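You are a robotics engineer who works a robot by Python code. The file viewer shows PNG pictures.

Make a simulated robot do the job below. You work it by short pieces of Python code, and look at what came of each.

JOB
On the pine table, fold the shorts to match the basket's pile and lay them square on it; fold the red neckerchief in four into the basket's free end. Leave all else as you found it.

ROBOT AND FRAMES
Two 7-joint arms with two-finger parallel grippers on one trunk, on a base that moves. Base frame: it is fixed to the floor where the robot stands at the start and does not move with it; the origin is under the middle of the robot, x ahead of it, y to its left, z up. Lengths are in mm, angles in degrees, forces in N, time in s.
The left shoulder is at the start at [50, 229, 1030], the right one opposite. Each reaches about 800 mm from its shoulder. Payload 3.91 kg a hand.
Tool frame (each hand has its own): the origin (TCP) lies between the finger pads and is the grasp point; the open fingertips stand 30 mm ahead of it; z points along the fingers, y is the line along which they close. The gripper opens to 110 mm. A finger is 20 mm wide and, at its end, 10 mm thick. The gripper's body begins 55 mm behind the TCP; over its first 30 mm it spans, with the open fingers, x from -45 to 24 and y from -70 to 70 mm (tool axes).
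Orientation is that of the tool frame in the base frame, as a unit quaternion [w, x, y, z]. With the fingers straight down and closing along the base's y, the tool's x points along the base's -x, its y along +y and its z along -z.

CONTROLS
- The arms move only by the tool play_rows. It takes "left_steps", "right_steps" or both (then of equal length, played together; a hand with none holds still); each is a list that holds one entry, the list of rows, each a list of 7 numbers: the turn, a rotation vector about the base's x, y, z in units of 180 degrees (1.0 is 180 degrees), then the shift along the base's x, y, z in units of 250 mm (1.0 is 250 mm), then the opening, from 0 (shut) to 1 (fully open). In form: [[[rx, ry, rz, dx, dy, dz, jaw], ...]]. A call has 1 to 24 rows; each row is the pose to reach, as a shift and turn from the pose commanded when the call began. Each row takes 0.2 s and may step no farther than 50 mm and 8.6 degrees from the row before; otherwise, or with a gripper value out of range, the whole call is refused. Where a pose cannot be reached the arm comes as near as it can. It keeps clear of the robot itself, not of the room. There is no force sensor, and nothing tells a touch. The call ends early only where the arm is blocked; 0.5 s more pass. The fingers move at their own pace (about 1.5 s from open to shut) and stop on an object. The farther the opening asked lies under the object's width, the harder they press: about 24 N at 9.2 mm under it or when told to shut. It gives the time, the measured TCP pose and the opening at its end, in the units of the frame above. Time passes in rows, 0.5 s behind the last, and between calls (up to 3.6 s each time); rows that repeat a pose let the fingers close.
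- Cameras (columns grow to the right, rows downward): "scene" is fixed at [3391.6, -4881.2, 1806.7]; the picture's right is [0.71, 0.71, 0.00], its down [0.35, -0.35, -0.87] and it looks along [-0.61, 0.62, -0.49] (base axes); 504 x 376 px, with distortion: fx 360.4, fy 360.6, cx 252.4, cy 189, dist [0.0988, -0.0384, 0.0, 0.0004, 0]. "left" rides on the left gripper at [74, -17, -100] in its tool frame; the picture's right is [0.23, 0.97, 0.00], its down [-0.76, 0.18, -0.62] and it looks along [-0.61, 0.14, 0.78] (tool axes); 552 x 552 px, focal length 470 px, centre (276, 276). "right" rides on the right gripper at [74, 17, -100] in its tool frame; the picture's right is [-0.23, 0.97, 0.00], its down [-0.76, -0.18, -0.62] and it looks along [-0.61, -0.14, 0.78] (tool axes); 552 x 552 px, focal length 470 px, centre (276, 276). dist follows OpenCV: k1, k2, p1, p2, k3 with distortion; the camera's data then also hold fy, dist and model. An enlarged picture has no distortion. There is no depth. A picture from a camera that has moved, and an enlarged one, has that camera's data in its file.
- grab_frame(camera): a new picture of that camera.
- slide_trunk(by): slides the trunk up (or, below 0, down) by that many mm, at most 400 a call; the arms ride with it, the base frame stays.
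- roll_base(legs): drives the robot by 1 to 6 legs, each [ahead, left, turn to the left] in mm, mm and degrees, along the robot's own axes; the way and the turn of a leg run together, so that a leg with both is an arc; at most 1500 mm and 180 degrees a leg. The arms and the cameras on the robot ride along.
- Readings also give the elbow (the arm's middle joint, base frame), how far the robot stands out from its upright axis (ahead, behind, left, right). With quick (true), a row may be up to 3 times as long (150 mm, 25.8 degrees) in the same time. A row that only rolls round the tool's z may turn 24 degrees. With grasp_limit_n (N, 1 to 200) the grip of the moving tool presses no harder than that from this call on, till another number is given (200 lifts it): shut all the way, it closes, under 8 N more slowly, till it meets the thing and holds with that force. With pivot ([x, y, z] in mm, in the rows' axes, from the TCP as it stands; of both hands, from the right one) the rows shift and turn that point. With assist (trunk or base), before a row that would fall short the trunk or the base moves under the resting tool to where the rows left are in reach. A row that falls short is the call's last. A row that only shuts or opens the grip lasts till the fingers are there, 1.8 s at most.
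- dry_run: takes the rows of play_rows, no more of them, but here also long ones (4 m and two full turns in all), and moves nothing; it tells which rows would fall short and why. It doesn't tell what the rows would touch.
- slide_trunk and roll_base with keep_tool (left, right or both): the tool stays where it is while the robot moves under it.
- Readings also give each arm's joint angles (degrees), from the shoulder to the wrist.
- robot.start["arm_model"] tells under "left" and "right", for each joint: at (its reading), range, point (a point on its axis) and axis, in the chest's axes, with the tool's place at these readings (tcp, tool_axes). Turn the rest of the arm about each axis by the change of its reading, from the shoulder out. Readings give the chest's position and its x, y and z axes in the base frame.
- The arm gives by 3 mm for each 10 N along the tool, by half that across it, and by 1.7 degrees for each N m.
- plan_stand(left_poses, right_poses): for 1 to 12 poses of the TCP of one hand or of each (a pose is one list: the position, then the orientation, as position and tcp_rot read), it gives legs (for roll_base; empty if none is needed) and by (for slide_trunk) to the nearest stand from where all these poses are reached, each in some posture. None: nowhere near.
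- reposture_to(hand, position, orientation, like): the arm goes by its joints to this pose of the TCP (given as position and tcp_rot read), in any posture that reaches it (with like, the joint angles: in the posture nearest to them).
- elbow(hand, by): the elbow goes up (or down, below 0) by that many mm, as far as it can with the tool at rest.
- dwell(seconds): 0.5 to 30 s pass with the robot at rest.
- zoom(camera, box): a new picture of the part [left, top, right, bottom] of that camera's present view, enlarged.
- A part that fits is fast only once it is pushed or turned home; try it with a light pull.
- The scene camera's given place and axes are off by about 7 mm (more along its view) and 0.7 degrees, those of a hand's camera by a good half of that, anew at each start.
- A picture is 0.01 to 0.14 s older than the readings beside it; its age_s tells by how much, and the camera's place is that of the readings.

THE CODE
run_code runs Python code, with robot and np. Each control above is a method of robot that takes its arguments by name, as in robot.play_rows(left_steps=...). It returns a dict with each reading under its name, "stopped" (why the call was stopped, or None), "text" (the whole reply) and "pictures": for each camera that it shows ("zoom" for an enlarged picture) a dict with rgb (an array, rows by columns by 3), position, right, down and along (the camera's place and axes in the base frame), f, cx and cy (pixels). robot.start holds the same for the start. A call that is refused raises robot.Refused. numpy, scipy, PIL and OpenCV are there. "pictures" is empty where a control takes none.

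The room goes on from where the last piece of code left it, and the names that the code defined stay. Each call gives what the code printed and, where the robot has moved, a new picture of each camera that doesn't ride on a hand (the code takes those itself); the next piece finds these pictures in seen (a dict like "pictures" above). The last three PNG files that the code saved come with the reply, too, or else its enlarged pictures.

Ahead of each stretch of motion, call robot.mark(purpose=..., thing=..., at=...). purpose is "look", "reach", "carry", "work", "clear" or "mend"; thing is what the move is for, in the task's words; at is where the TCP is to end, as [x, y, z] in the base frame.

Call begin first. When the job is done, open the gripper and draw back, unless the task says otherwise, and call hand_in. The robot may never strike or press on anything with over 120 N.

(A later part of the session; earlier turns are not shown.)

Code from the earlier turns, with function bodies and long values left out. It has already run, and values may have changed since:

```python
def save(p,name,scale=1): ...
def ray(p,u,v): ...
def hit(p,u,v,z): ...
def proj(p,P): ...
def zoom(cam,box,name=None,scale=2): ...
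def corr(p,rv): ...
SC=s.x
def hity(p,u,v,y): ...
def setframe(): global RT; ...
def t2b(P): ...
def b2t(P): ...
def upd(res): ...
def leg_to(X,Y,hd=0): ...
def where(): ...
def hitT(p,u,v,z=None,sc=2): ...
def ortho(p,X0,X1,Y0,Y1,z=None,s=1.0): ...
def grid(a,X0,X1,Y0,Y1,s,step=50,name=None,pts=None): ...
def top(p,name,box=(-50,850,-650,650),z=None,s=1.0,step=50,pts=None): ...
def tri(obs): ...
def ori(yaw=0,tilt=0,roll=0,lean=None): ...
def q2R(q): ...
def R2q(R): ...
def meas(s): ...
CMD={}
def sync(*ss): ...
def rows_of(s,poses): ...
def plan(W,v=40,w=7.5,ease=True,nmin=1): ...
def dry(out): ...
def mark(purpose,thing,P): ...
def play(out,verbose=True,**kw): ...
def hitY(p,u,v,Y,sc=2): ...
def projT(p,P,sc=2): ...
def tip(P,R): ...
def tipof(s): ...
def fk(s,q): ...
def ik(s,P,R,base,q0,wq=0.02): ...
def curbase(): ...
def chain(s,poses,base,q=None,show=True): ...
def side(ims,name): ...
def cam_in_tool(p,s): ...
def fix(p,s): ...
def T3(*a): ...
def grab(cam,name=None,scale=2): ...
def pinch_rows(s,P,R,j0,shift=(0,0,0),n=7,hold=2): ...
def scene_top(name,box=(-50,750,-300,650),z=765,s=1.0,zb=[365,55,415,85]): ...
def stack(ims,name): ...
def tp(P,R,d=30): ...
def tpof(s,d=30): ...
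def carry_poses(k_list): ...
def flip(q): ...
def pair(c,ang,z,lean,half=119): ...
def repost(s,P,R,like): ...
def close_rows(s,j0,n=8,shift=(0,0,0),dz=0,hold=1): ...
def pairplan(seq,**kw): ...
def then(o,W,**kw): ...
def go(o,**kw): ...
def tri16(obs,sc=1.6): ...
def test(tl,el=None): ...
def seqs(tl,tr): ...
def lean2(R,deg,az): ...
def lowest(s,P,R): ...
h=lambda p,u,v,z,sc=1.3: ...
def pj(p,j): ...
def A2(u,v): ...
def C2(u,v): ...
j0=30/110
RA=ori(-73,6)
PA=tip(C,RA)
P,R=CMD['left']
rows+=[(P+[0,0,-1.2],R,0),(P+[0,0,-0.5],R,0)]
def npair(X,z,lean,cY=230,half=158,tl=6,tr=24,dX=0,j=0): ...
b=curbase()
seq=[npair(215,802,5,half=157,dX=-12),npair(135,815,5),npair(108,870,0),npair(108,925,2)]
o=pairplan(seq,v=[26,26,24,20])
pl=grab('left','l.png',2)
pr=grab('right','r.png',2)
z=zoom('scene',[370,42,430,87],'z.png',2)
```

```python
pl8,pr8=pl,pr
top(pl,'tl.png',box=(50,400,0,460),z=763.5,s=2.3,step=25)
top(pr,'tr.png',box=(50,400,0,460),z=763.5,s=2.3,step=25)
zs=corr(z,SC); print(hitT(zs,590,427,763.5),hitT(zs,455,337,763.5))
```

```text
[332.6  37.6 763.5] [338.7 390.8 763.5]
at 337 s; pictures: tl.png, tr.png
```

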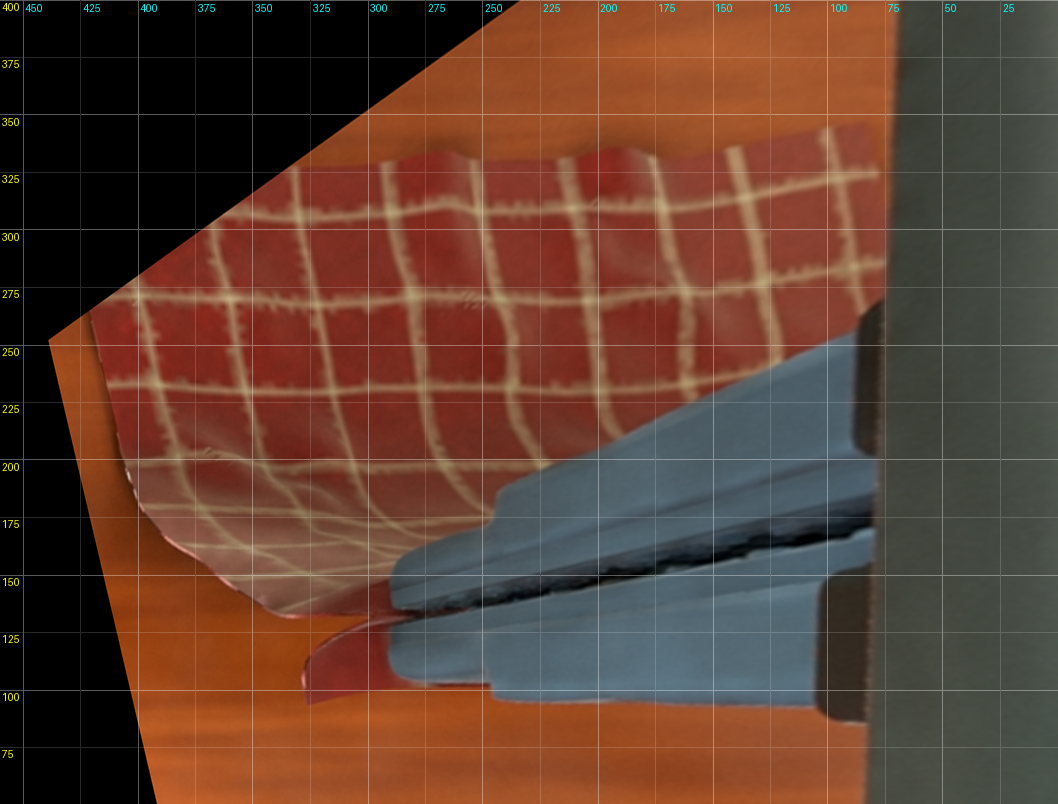

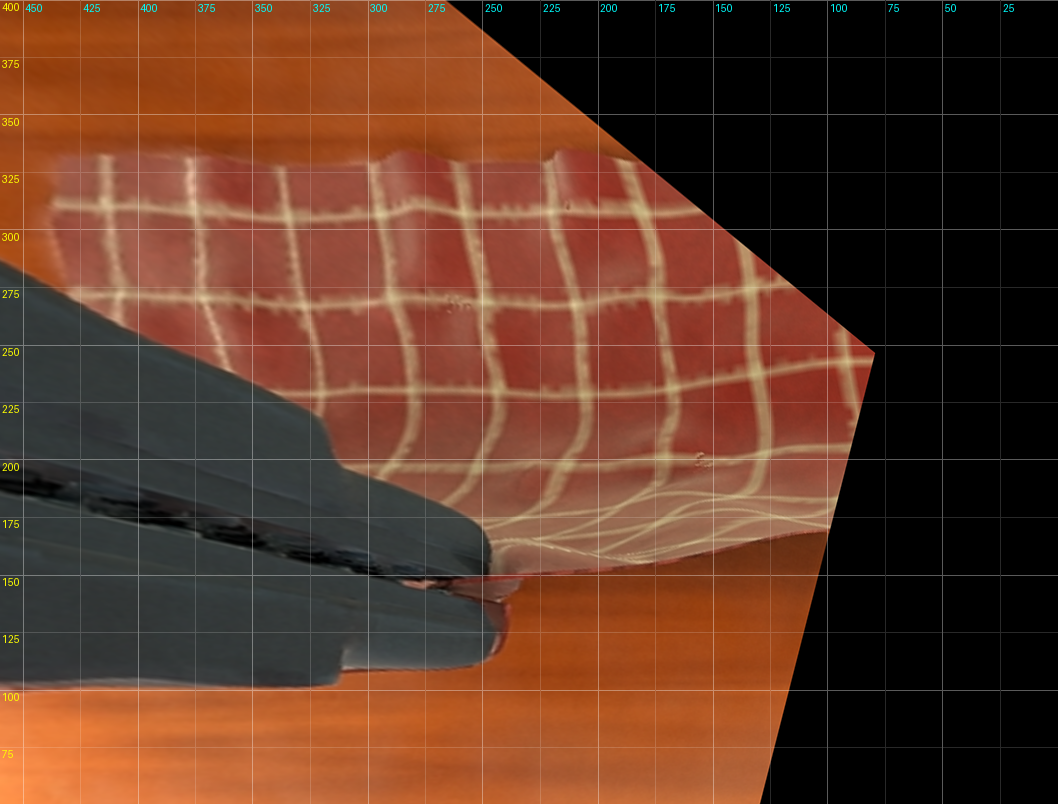

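```python
seq=[npair(132,900,-2,cY=244),npair(195,885,-12,cY=255),npair(255,842,-22,cY=258,dX=-3),npair(278,808,-28,cY=258,dX=-5)]
b=curbase()
for i,s in enumerate(('left','right')): chain(s,[p[i] for p in seq],b)
mark('work','red neckerchief',seq[-1][0][0])
o=pairplan(seq,v=[18,22,22,16]); r=go(o)
pl=grab('left','l.png',2); pr=grab('right','r.png',2)
z=zoom('scene',[380,48,430,85],'z.png',2)
```

```text
left [133.  405.1 929.8] q [ 88.  54. -81. 135.  98. -90.  -8.] err 0.0 0.0 elb [  75.1  716.8 1085.7]
left [201.2 416.1 914.2] q [ 86.  49. -83. 113. 102. -94. -23.] err 0.0 0.0 elb [  95.1  698.  1073.8]
left [263.2 419.1 869.7] q [ 81.  39. -85.  89. 104. -98. -37.] err 0.0 0.0 elb [ 127.   657.1 1051.4]
left [287.  419.1 834.3] q [  78.   32.  -87.   75.  105. -101.  -45.] err 0.0 0.0 elb [ 143.   626.7 1033.8]
right [133.   73.8 927.4] q [ 74.  70. -70. 136. 102. -77. -25.] err 0.0 0.0 elb [  -5.8 -264.  1061. ]
right [200.7  84.8 911.8] q [ 74.  57. -72. 115. 107. -84. -31.] err 0.0 0.0 elb [  53.9 -228.2 1043.8]
right [268.3  87.8 867.4] q [ 72.  44. -75.  89. 109. -90. -41.] err 0.0 0.0 elb [ 101.  -180.3 1021.6]
right [295.9  87.8 832.2] q [ 71.  36. -77.  73. 110. -94. -48.] err 0.0 0.0 elb [ 122.2 -147.1 1006.7]
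13 rows; every row is in reach
left [287.7 419.  834.3] err [ 0.7 -0.1 -0. ] rot 0.3 w 1.8 j [78.6, 31.7, -87.3, 74.3, 105.4, -100.4, -44.8] elb [ 144.8  627.8 1034. ]
right [295.8  88.5 831.2] err [-0.   0.7 -1. ] rot 0.4 w 1.8 j [71.8, 37.2, -78.9, 73.6, 112.0, -92.8, -48.8] elb [ 122.8 -147.9 1010.1]
at 340 s; pictures: scene, l.png, r.png, z.png
```

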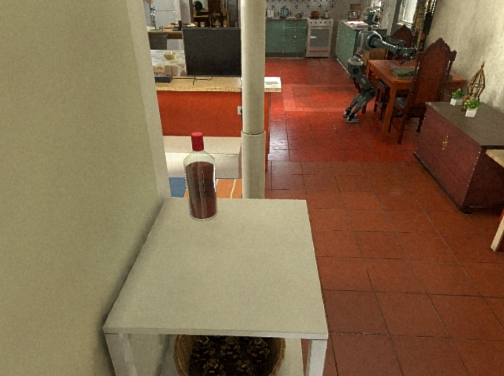

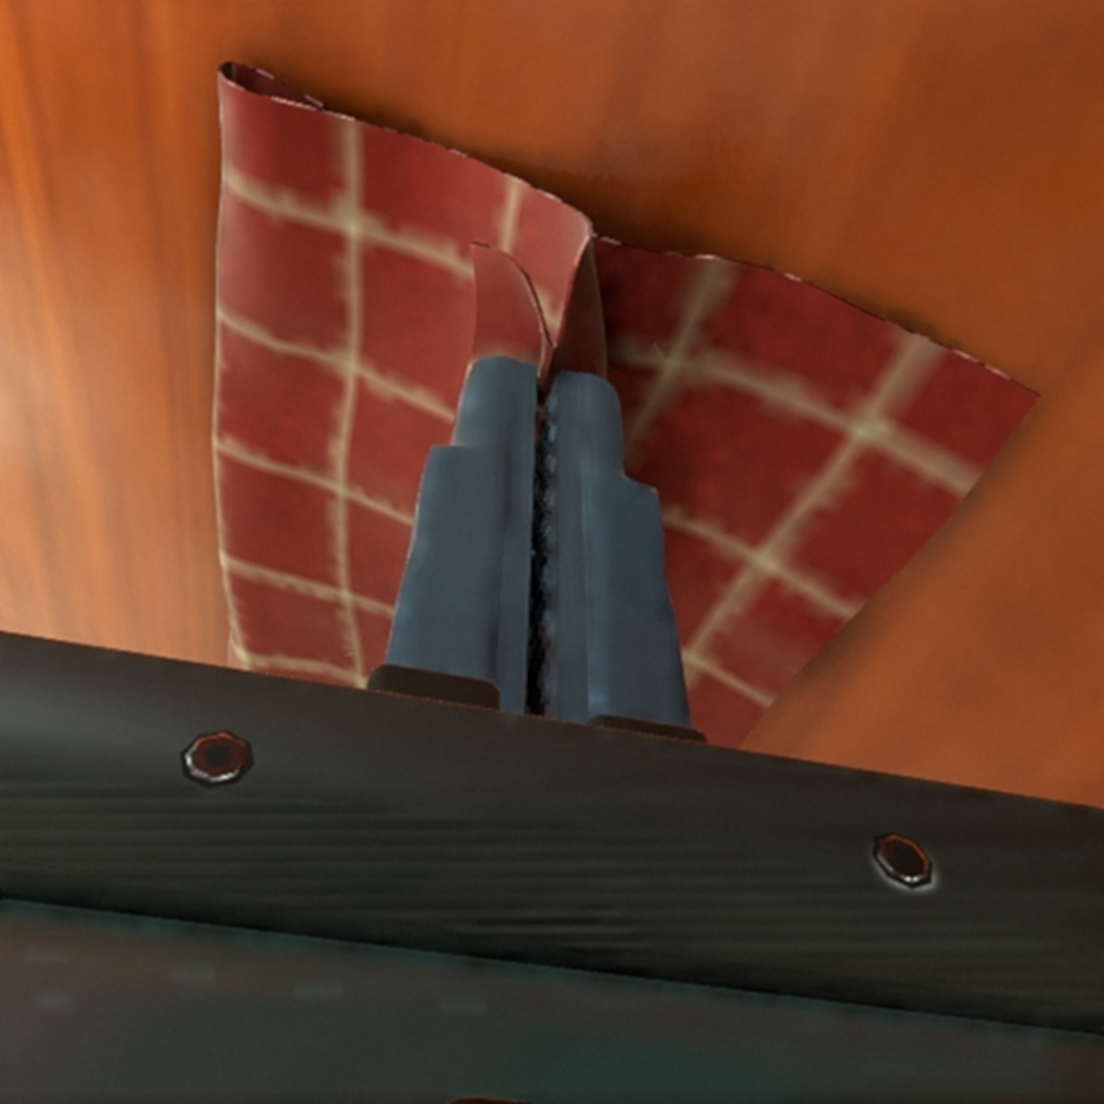

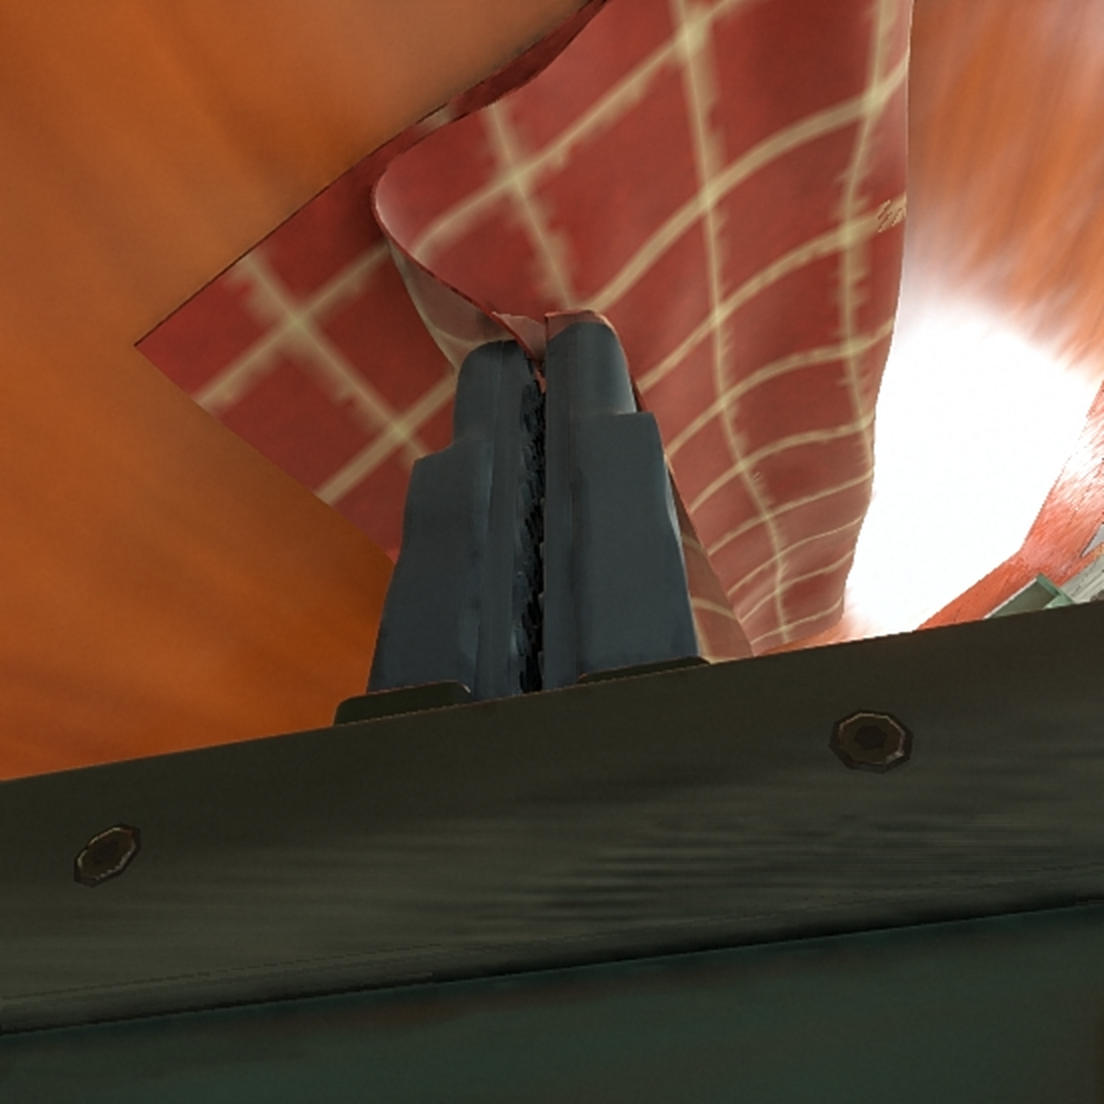

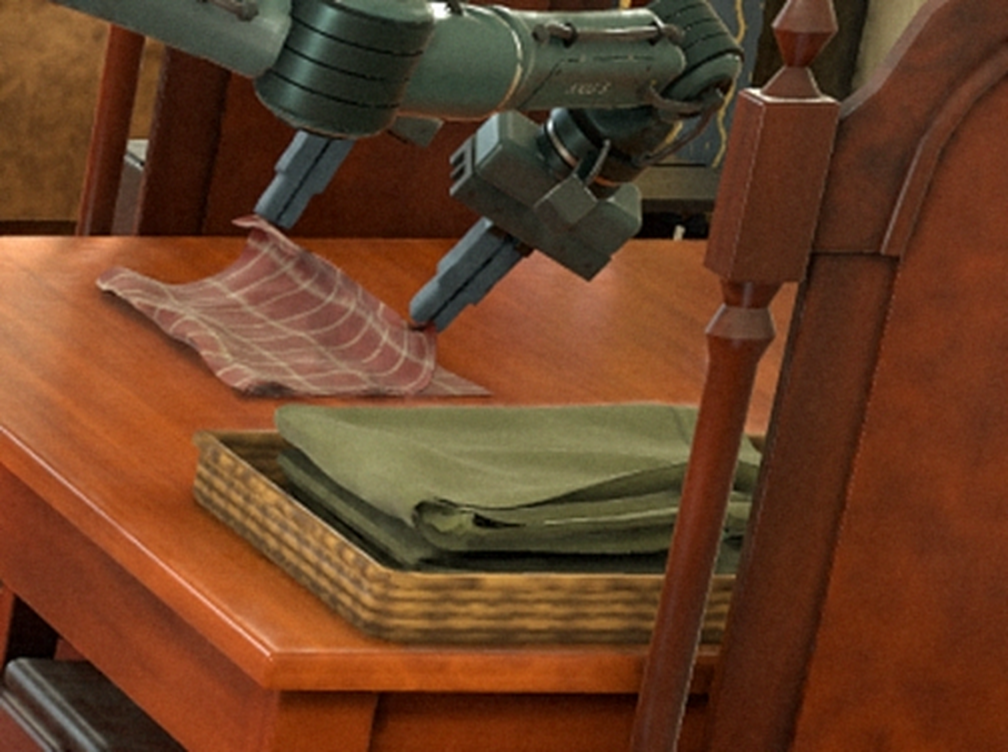

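```python
for n,(u,v,zz) in dict(D=(1038,394,763.5),L9=(925,338,763.5),L8=(715,258,763.5),fold=(220,68,770),foldin=(222,320,772),topL4=(352,118,770),topL3=(518,178,772)).items(): print('L',n,hitT(pl,u,v,zz))
for n,(u,v,zz) in dict(C=(135,346,763.5),L9=(242,260,763.5),L8=(432,120,763.5),topL3=(492,108,770),topL4=(688,38,770),topL5=(880,90,772),fold=(910,60,770)).items(): print('R',n,hitT(pr,u,v,zz))
print(tipof('left'),tipof('right'))
top(pl,'tl.png',box=(120,380,240,470),z=766,s=4,step=20)
top(pr,'tr.png',box=(120,380,40,270),z=766,s=4,step=20)
```

```text
L D [341.4 433.5 763.5]
L L9 [320.9 433.8 763.5]
L L8 [281.5 430.5 763.5]
L fold [170.4 424.2 770. ]
L foldin [171.7 365.  772. ]
L topL4 [204.3 427.1 770. ]
L topL3 [243.5 431.9 772. ]
R C [332.3  88.2 763.5]
R L9 [310.6  85.5 763.5]
R L8 [273.2  82.8 763.5]
R topL3 [265.3  81.8 770. ]
R topL4 [228.1  91.1 770. ]
R topL5 [183.9 126.9 772. ]
R fold [174.2 126.8 770. ]
[273.2 425.3 807.1] [281.1  91.8 803.4]
at 340 s; pictures: tl.png, tr.png
```

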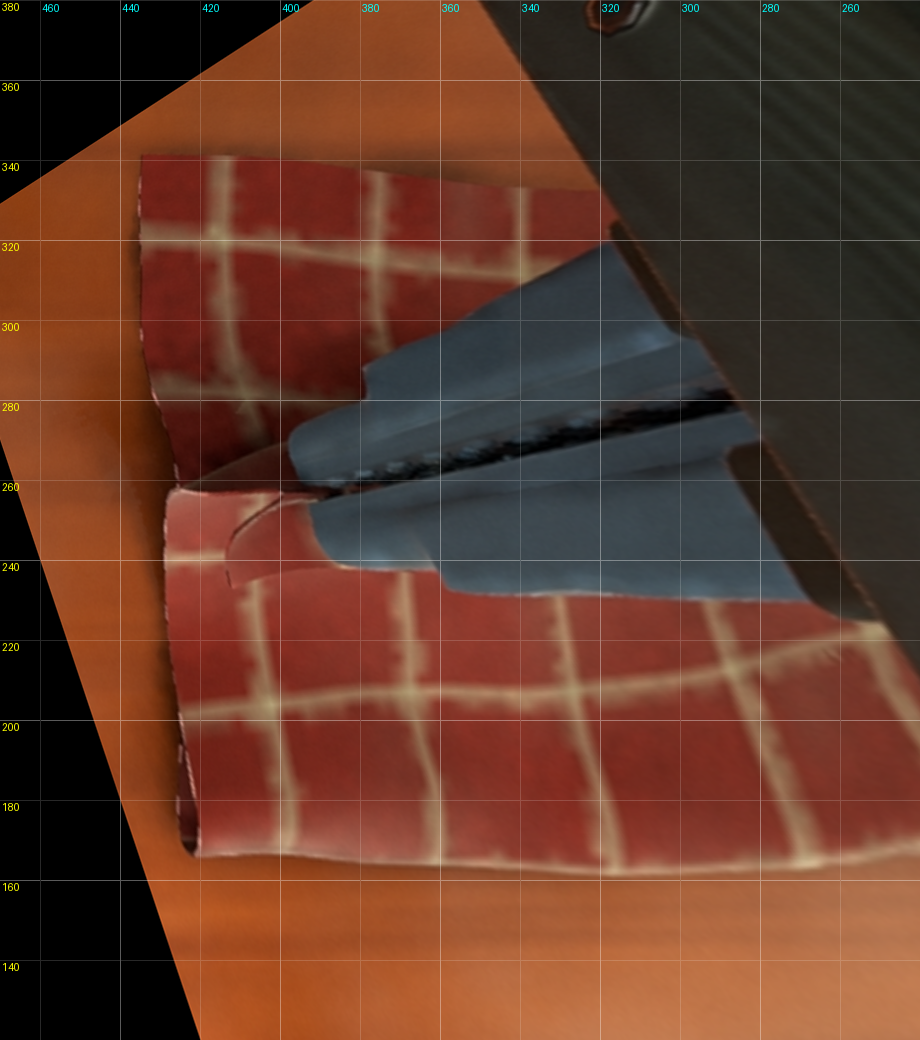

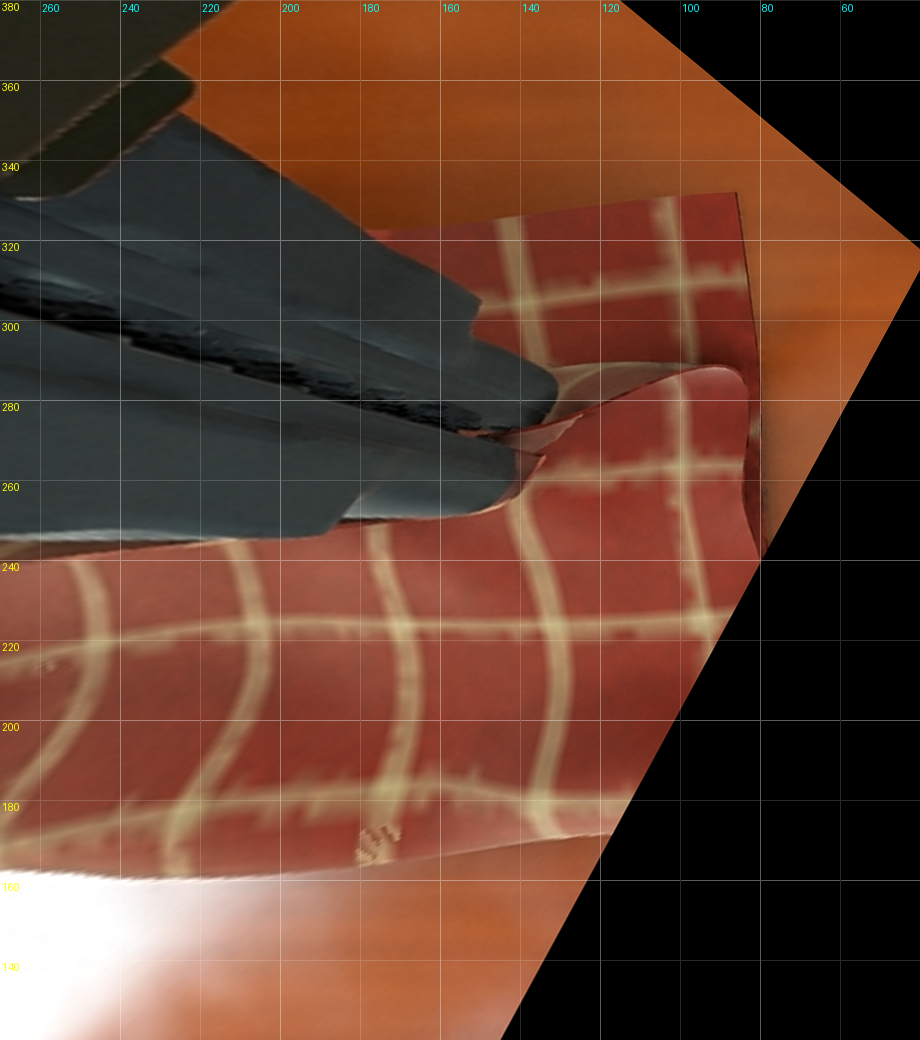

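```python
seq=[npair(235,850,-20,cY=258),npair(168,882,-8,cY=256,dX=4),npair(130,880,0,cY=255,dX=6),npair(130,858,-2,cY=255,dX=7),npair(188,845,-14,cY=257,dX=6),npair(238,812,-24,cY=259,dX=5),npair(268,786,-30,cY=260,dX=4)]
mark('mend','red neckerchief',seq[-1][0][0])
o=pairplan(seq,v=[24,24,18,12,20,20,14]); r=go(o)
pl=grab('left','l.png',2); pr=grab('right','r.png',2)
z=zoom('scene',[380,48,430,85],'z.png',2)
```

```text
22 rows; every row is in reach
left [286.6 421.2 811.9] err [-0.3  0.1  0.1] rot 0.2 w 1.8 j [77.1, 30.5, -89.3, 71.2, 105.7, -99.2, -47.1] elb [ 146.1  622.1 1026. ]
right [277.8  90.6 809.9] err [0.1 0.8 0.2] rot 0.3 w 1.8 j [69.6, 38.1, -80.5, 76.1, 112.0, -90.9, -48.1] elb [ 117.2 -152.2 1002. ]
at 345 s; pictures: scene, l.png, r.png, z.png
```

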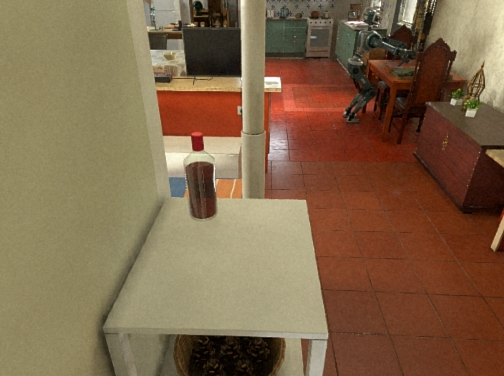

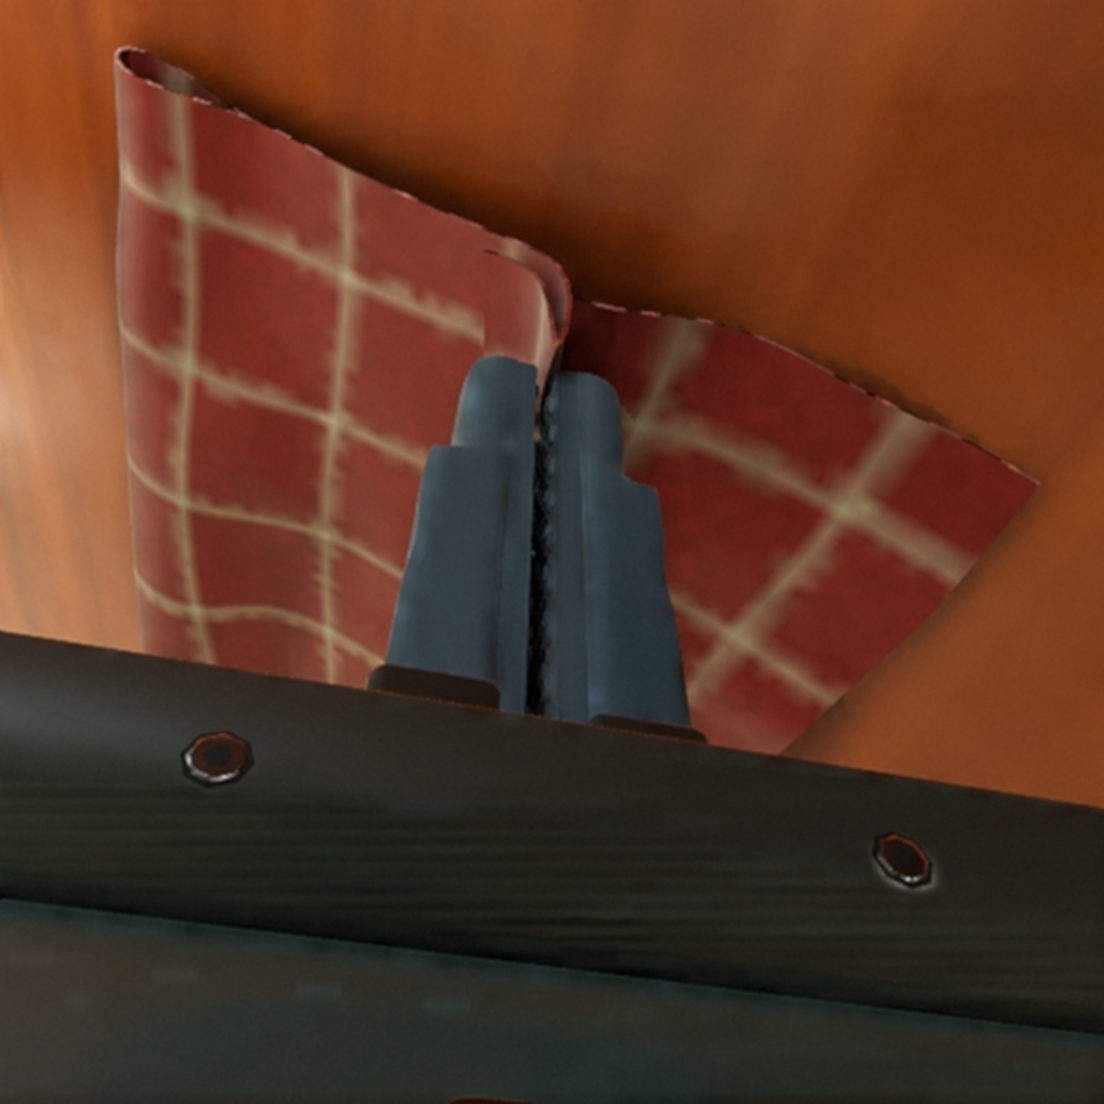

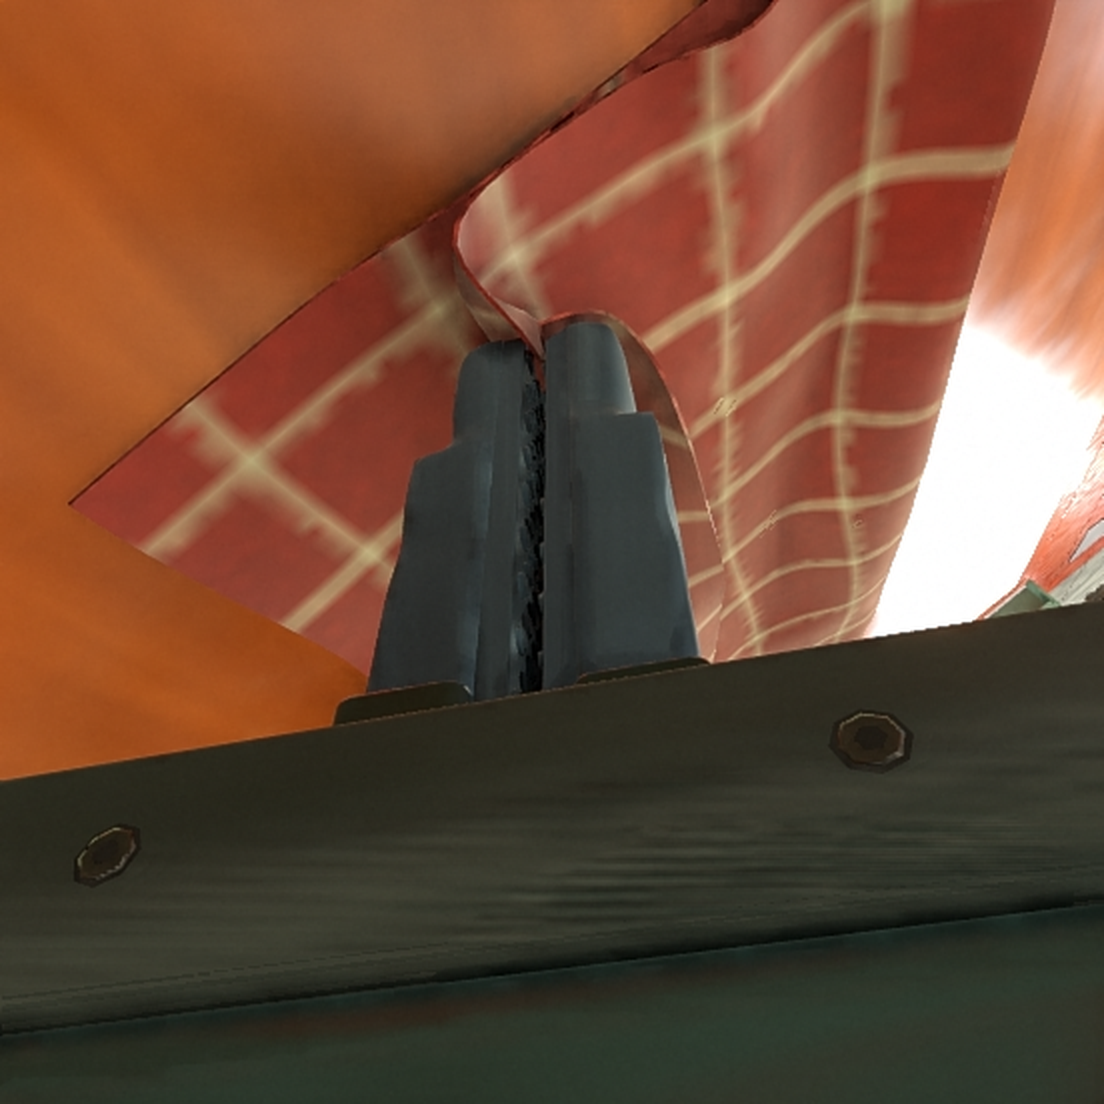

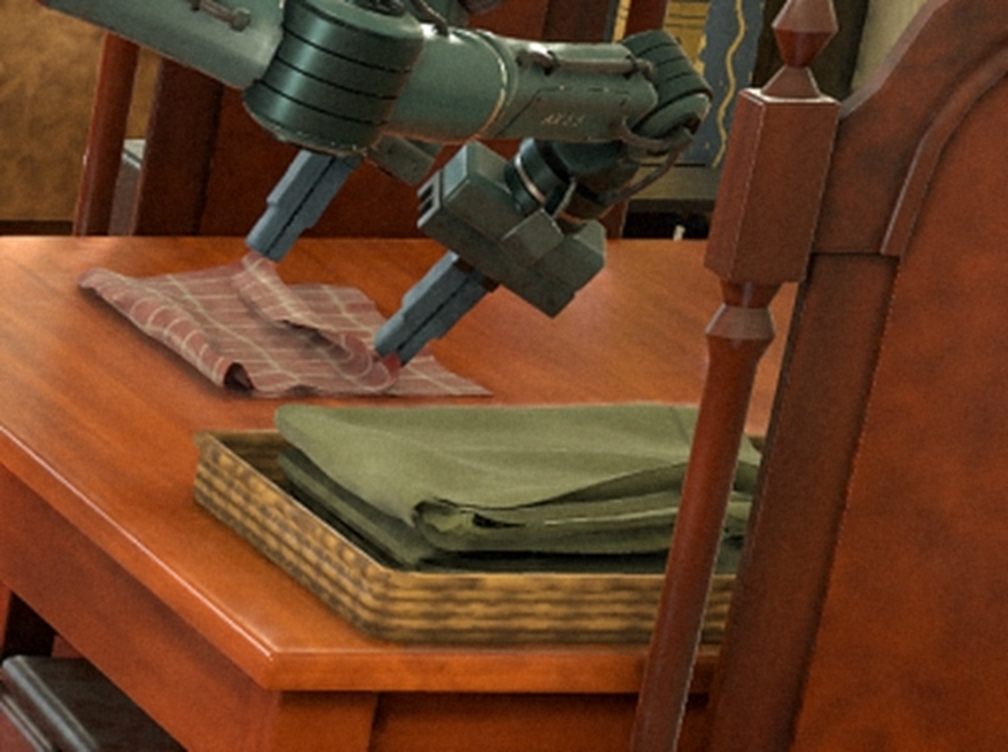

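```python
for n,(u,v,zz) in dict(D=(1040,484,763.5),L9=(915,418,763.5),L8=(688,320,763.5),fold=(117,55,770),topL4=(180,95,772),topL3=(347,172,768),topL2=(515,240,768),L3in=(335,420,768),L3in2=(325,628,768)).items(): print('L',n,hitT(pl,u,v,zz))
for n,(u,v,zz) in dict(C=(70,503,763.5),L9=(190,402,763.5),L8=(400,243,763.5),topL2=(495,182,768),topL3=(712,50,768),topL3b=(726,295,768),topL3c=(726,500,768),topL4=(880,10,778),fold=(1035,80,772)).items(): print('R',n,hitT(pr,u,v,zz))
print(tipof('left'),tipof('right'))
```

```text
L D [343.3 434.2 763.5]
L L9 [322.9 434.4 763.5]
L L8 [283.6 431.3 763.5]
L fold [159.4 428.7 770. ]
L topL4 [178.1 428.7 772. ]
L topL3 [215.  428.5 768. ]
L topL2 [251.3 432.1 768. ]
L L3in [217.2 372.5 768. ]
L L3in2 [220.  301.8 768. ]
R C [331.7  87.7 763.5]
R L9 [309.4  84.8 763.5]
R L8 [271.6  82.3 763.5]
R topL2 [256.4  78.9 768. ]
R topL3 [217.2  81.2 768. ]
R topL3b [217.6 134.2 768. ]
R topL3c [222.1 211.4 768. ]
R topL4 [193.8  83.8 778. ]
R fold [141.1 130.6 772. ]
[271.2 427.2 785.2] [262.2  93.6 782.6]
at 345 s; pictures: none, as the robot has not moved
```

```python
seq=[npair(298,784,-33,cY=263.5,half=160,dX=5.5)]
mark('work','red neckerchief',seq[-1][0][0])
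o=pairplan(seq,v=9); r=go(o)
pl=grab('left','l.png',2); pr=grab('right','r.png',2)
z=zoom('scene',[385,55,425,80],'z.png',2)
```

```text
5 rows; every row is in reach
left [319.2 426.9 809.1] err [-0.5  0.2  0.1] rot 0.4 w 1.8 j [77.3, 23.4, -89.3, 54.9, 105.6, -104.0, -55.2] elb [ 160.2  586.  1024.2]
right [307.   91.5 805.8] err [-0.4  0.2 -1.2] rot 0.3 w 1.8 j [70.6, 31.2, -80.3, 62.2, 112.8, -96.1, -53.0] elb [ 135.8 -119.9  999.7]
at 347 s; pictures: scene, l.png, r.png, z.png
```

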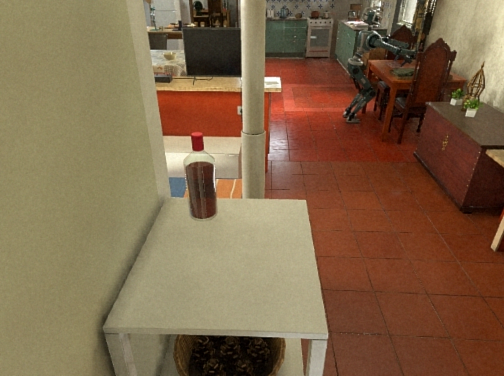

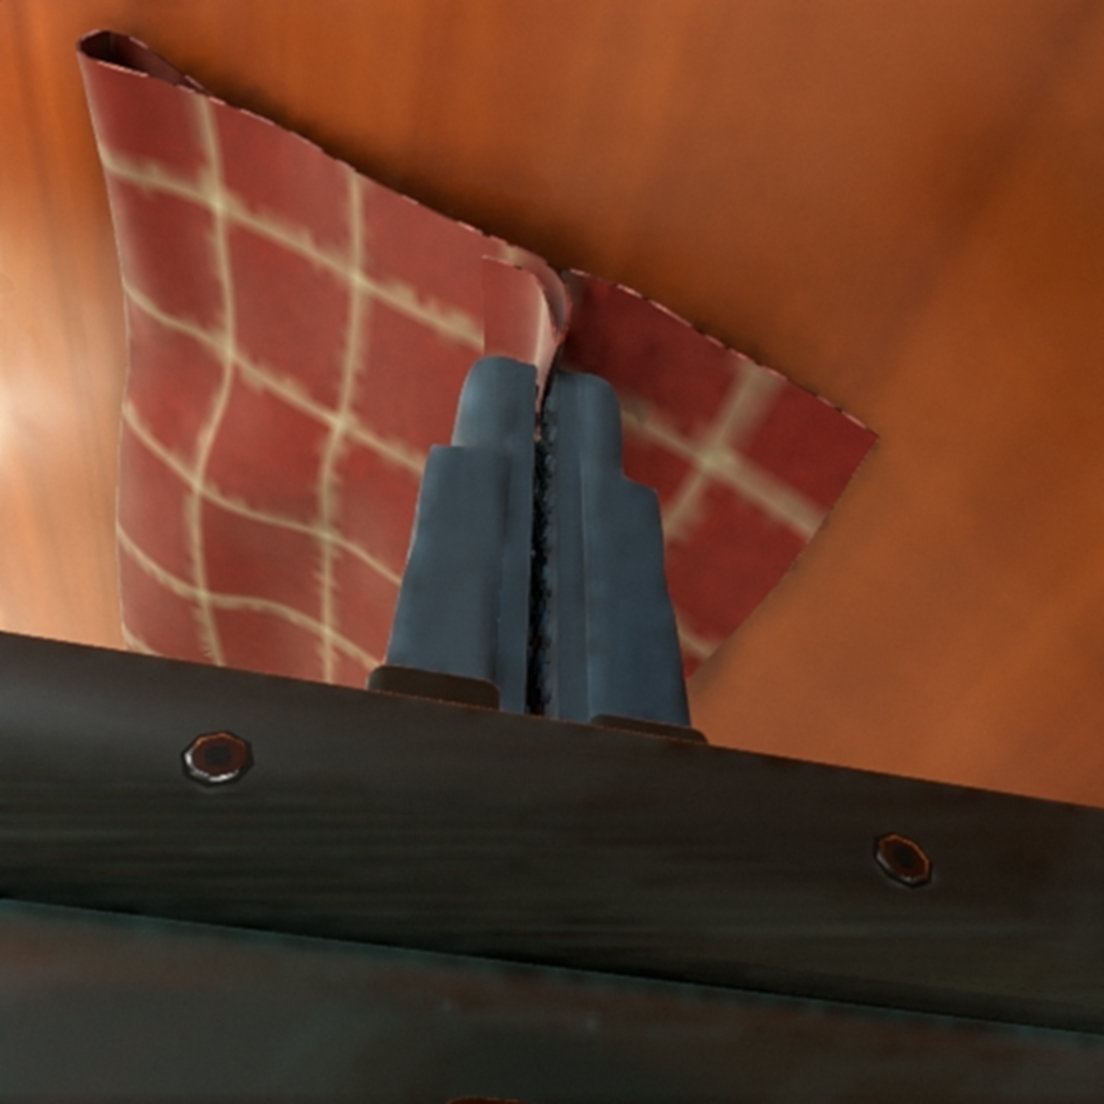

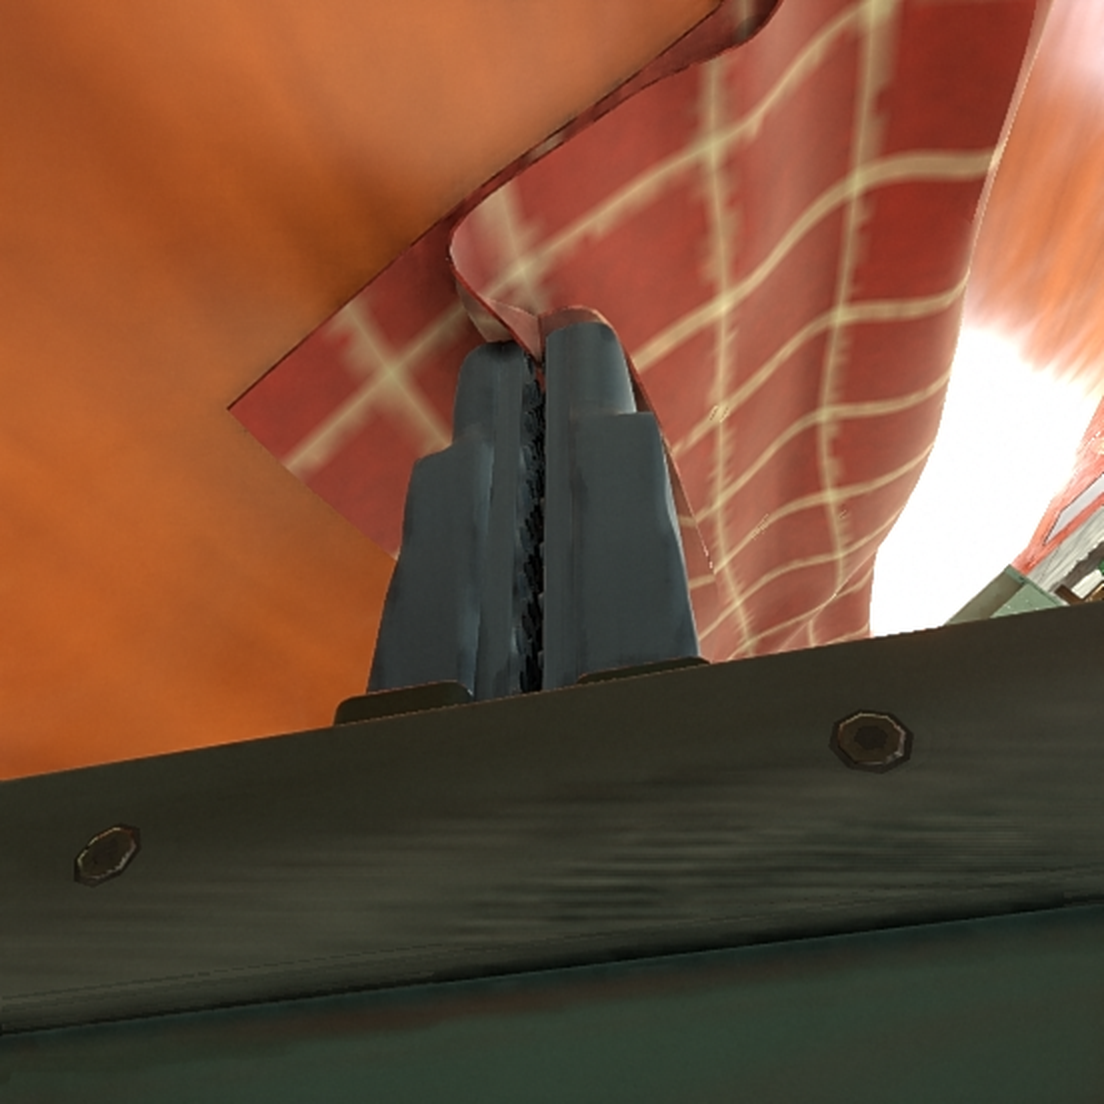

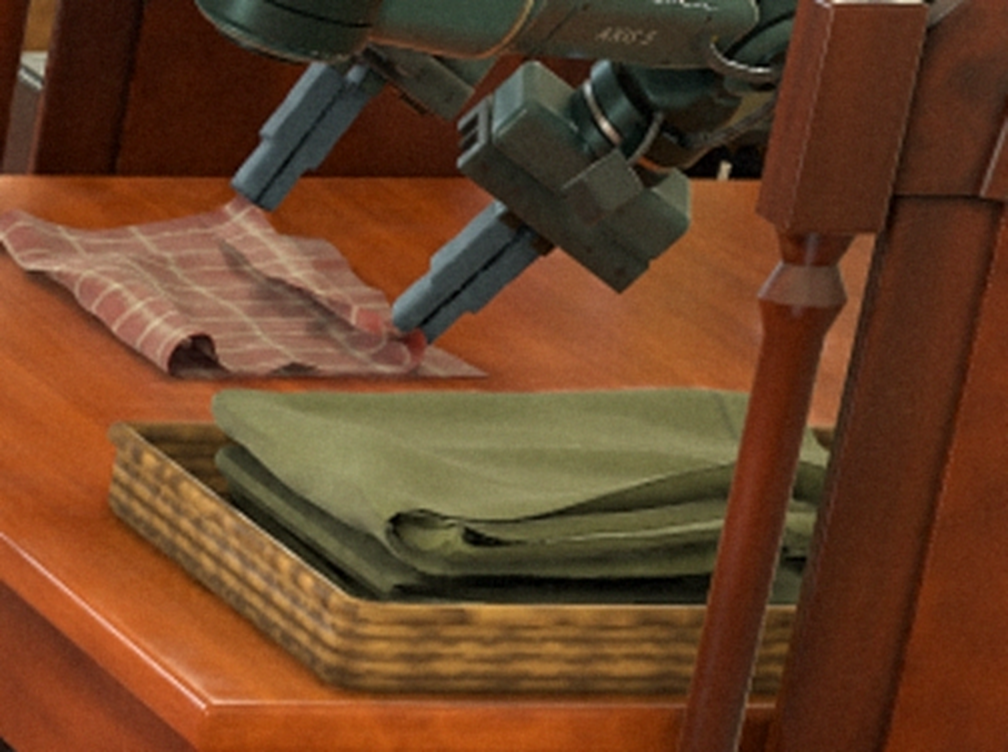

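```python
for n,(u,v,zz) in dict(D=(880,435,763.5),L9=(768,370,763.5),fold=(80,42,772),topL4=(203,96,770),topL3=(353,172,768),topL2=(508,248,768),L3in=(342,422,768),L3in2=(328,632,768)).items(): print('L',n,hitT(pl,u,v,zz))
for n,(u,v,zz) in dict(C=(228,408,763.5),L9=(350,302,763.5),topL2=(498,190,768),topL3=(712,62,768),topL3b=(724,300,768),topL3c=(724,500,768),topL4=(872,10,778),fold=(1020,80,772)).items(): print('R',n,hitT(pr,u,v,zz))
print(tipof('left'),tipof('right'))
```

```text
L D [350.2 437.1 763.5]
L L9 [330.1 437.5 763.5]
L fold [176.8 431.2 772. ]
L topL4 [209.6 433.4 770. ]
L topL3 [246.2 434.  768. ]
L topL2 [281.3 436.1 768. ]
L L3in [249.4 378.  768. ]
L L3in2 [251.8 306.2 768. ]
R C [332.3  86.  763.5]
R L9 [309.6  83.7 763.5]
R topL2 [284.3  79.2 768. ]
R topL3 [244.6  83.8 768. ]
R topL3b [245.4 135.9 768. ]
R topL3c [250.1 211.  768. ]
R topL4 [222.   84.8 778. ]
R fold [167.3 134.1 772. ]
[302.6 432.4 783.2] [290.   94.6 779.3]
at 347 s; pictures: none, as the robot has not moved
```

```python
CL=CMD['left']; CR=CMD['right']
o={'left':[(CL[0]+[3.5*k,0.5*k,0],CL[1],0) for k in (1,2)],'right':[(CR[0]+[0,0,0.2*k],CR[1],0) for k in (1,2)]}
o['left']+=[(CL[0]+[7,1,0.3*k],CL[1],0.08*k) for k in (1,2,3)]; o['right']+=[(CR[0]+[0,0,0.4+0.3*k],CR[1],0.08*k) for k in (1,2,3)]
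a=npair(322,800,-30,cY=264,half=160,dX=9,j=0.26); c=npair(335,860,-18,cY=264,half=158,dX=9,j=0.45)
RL=ori(-125,4); RR=ori(50,6)
W={'left':[a[0],c[0],(np.array([340,385,985.]),RL,0.85)],'right':[a[1],c[1],(np.array([200,135,985.]),RR,0.85)]}
o=then(o,W,v=[12,25,38])
b=curbase()
for s in W: chain(s,W[s],b)
mark('clear','red neckerchief',W['left'][-1][0])
r=go(o)
pl=grab('left','l.png',2); pr=grab('right','r.png',2)
z=zoom('scene',[382,52,427,82],'z.png',2)
```

```text
left [345.9 427.1 825.8] q [  80.   20.  -89.   48.  104. -105.  -59.] err 0.0 0.0 elb [ 169.9  570.1 1035.4]
left [353.2 425.1 888.4] q [  86.   28.  -86.   65.  102. -101.  -51.] err 0.0 0.0 elb [ 159.6  609.1 1069.4]
left [340. 385. 985.] q [  95.   30.  -82.   82.   97. -100.  -71.] err 0.0 0.0 elb [ 154.5  618.6 1115.4]
right [326.7  91.8 823.7] q [ 73.  30. -80.  59. 112. -97. -54.] err 0.0 0.0 elb [ 143.4 -112.6 1010.4]
right [334.5  93.8 886.1] q [ 78.  36. -77.  73. 109. -92. -49.] err 0.0 0.0 elb [ 133.1 -142.4 1039.2]
right [200. 135. 985.] q [ 94.  41. -77. 121.  97. -97.  30.] err 0.0 0.0 elb [ 120.2 -166.  1108.9]
17 rows; every row is in reach
left [339.8 385.3 985.8] err [-0.2  0.3  0.8] rot 0.2 w 94.0 j [95.7, 29.6, -82.7, 81.5, 97.4, -99.7, -71.7] elb [ 153.4  617.9 1118. ]
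right [200.  135.6 984.5] err [ 0.   0.6 -0.5] rot 0.3 w 93.2 j [97.7, 41.6, -81.4, 120.5, 99.0, -93.8, 30.0] elb [ 118.1 -167.  1124.2]
at 352 s; pictures: scene, l.png, r.png, z.png
```

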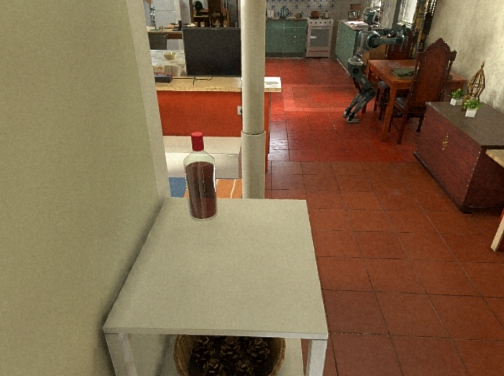

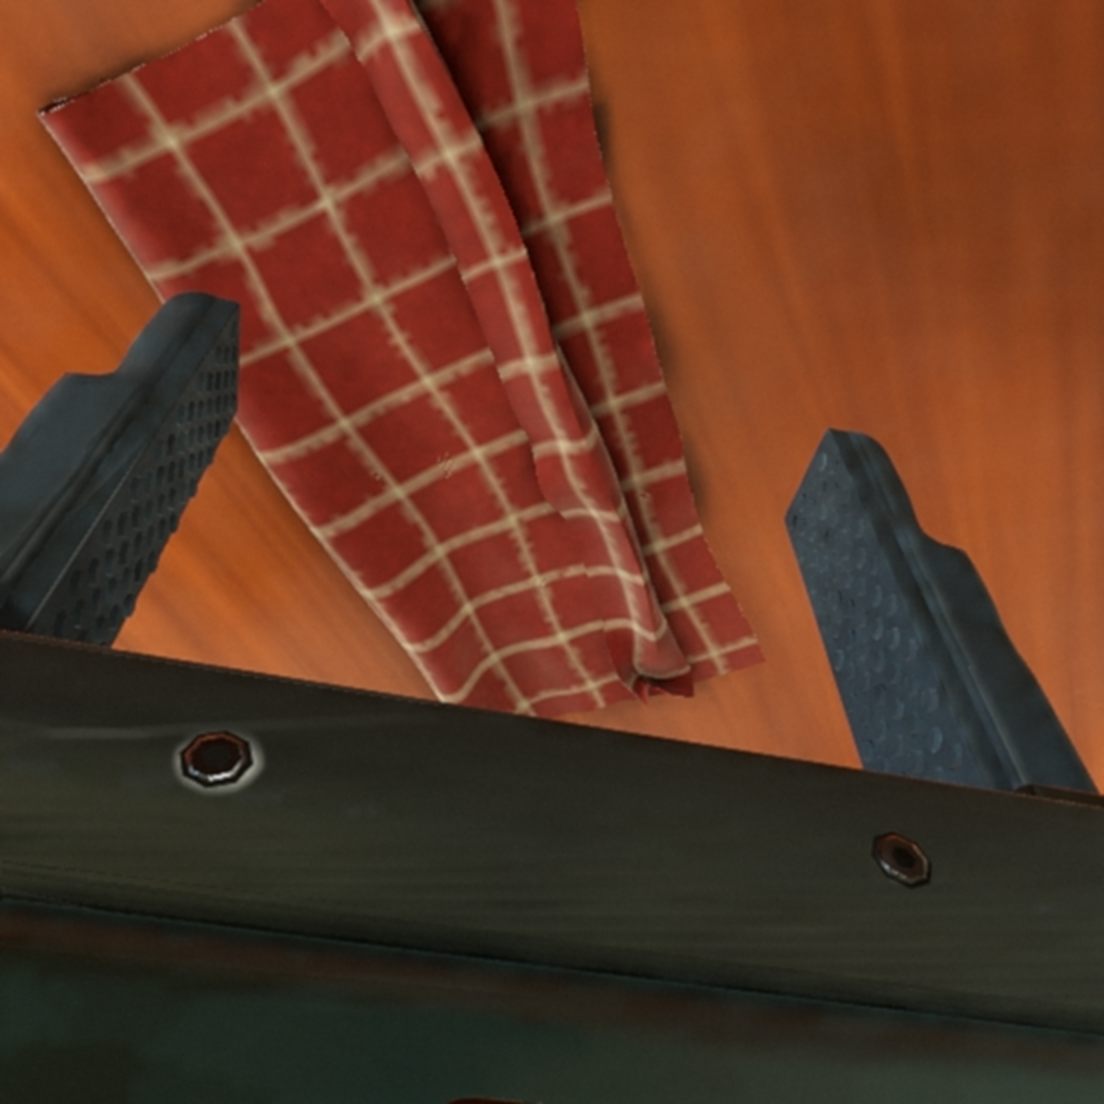

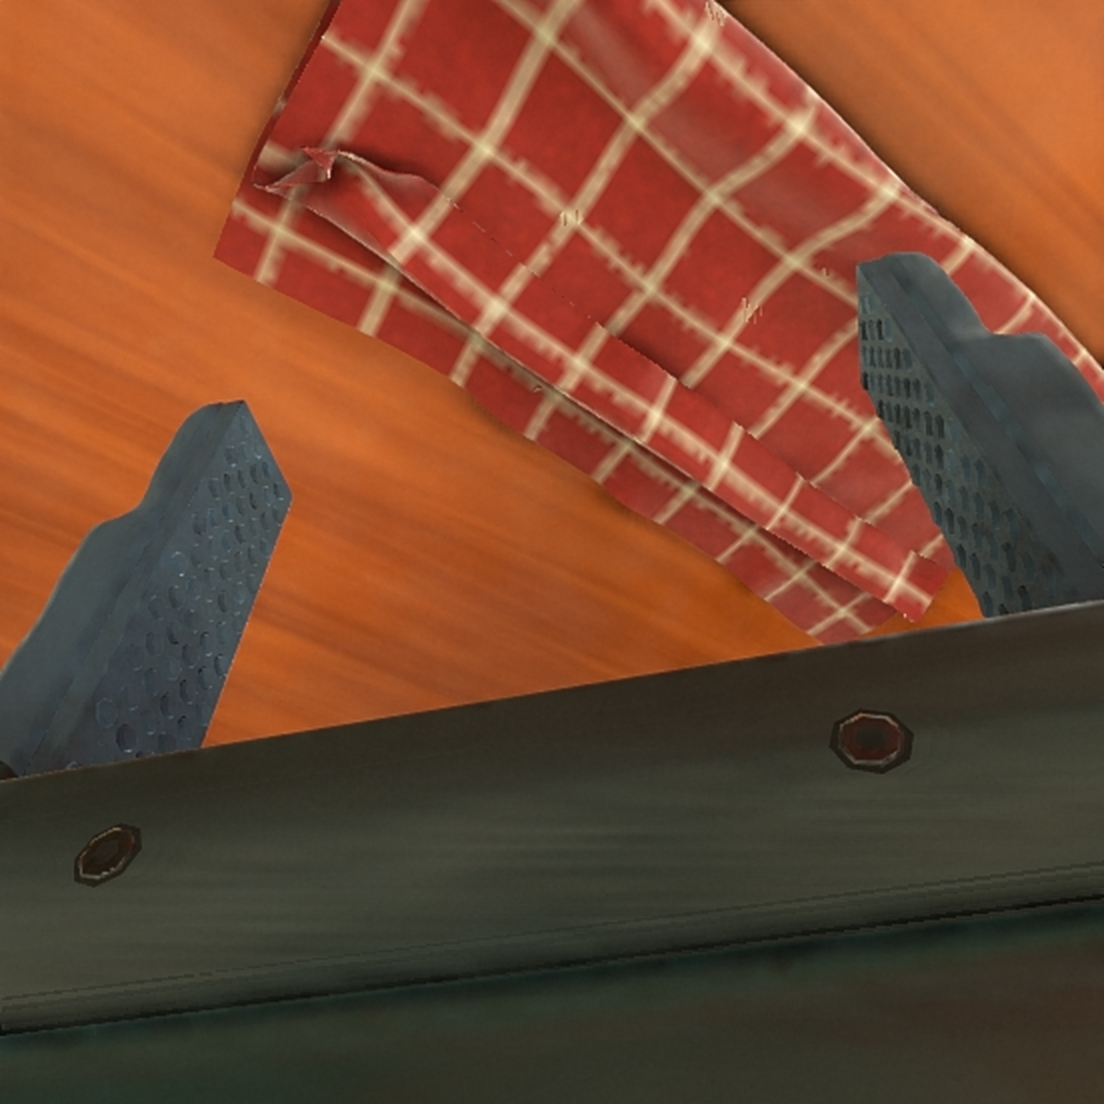

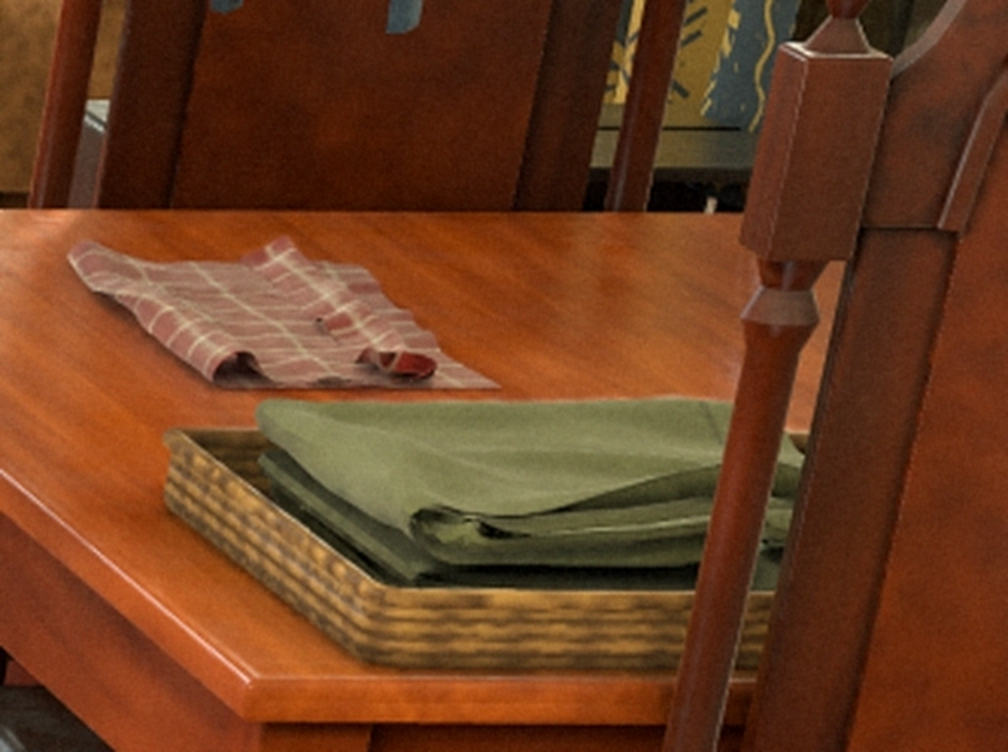

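```python
pl9,pr9=pl,pr
top(pl,'tl.png',box=(130,380,50,470),z=767,s=2.5,step=25)
top(pr,'tr.png',box=(130,380,50,470),z=767,s=2.5,step=25)
zz=zoom('right',[100,40,340,280],'z.png',2)
```

```text
at 352 s; pictures: tl.png, tr.png, z.png
```

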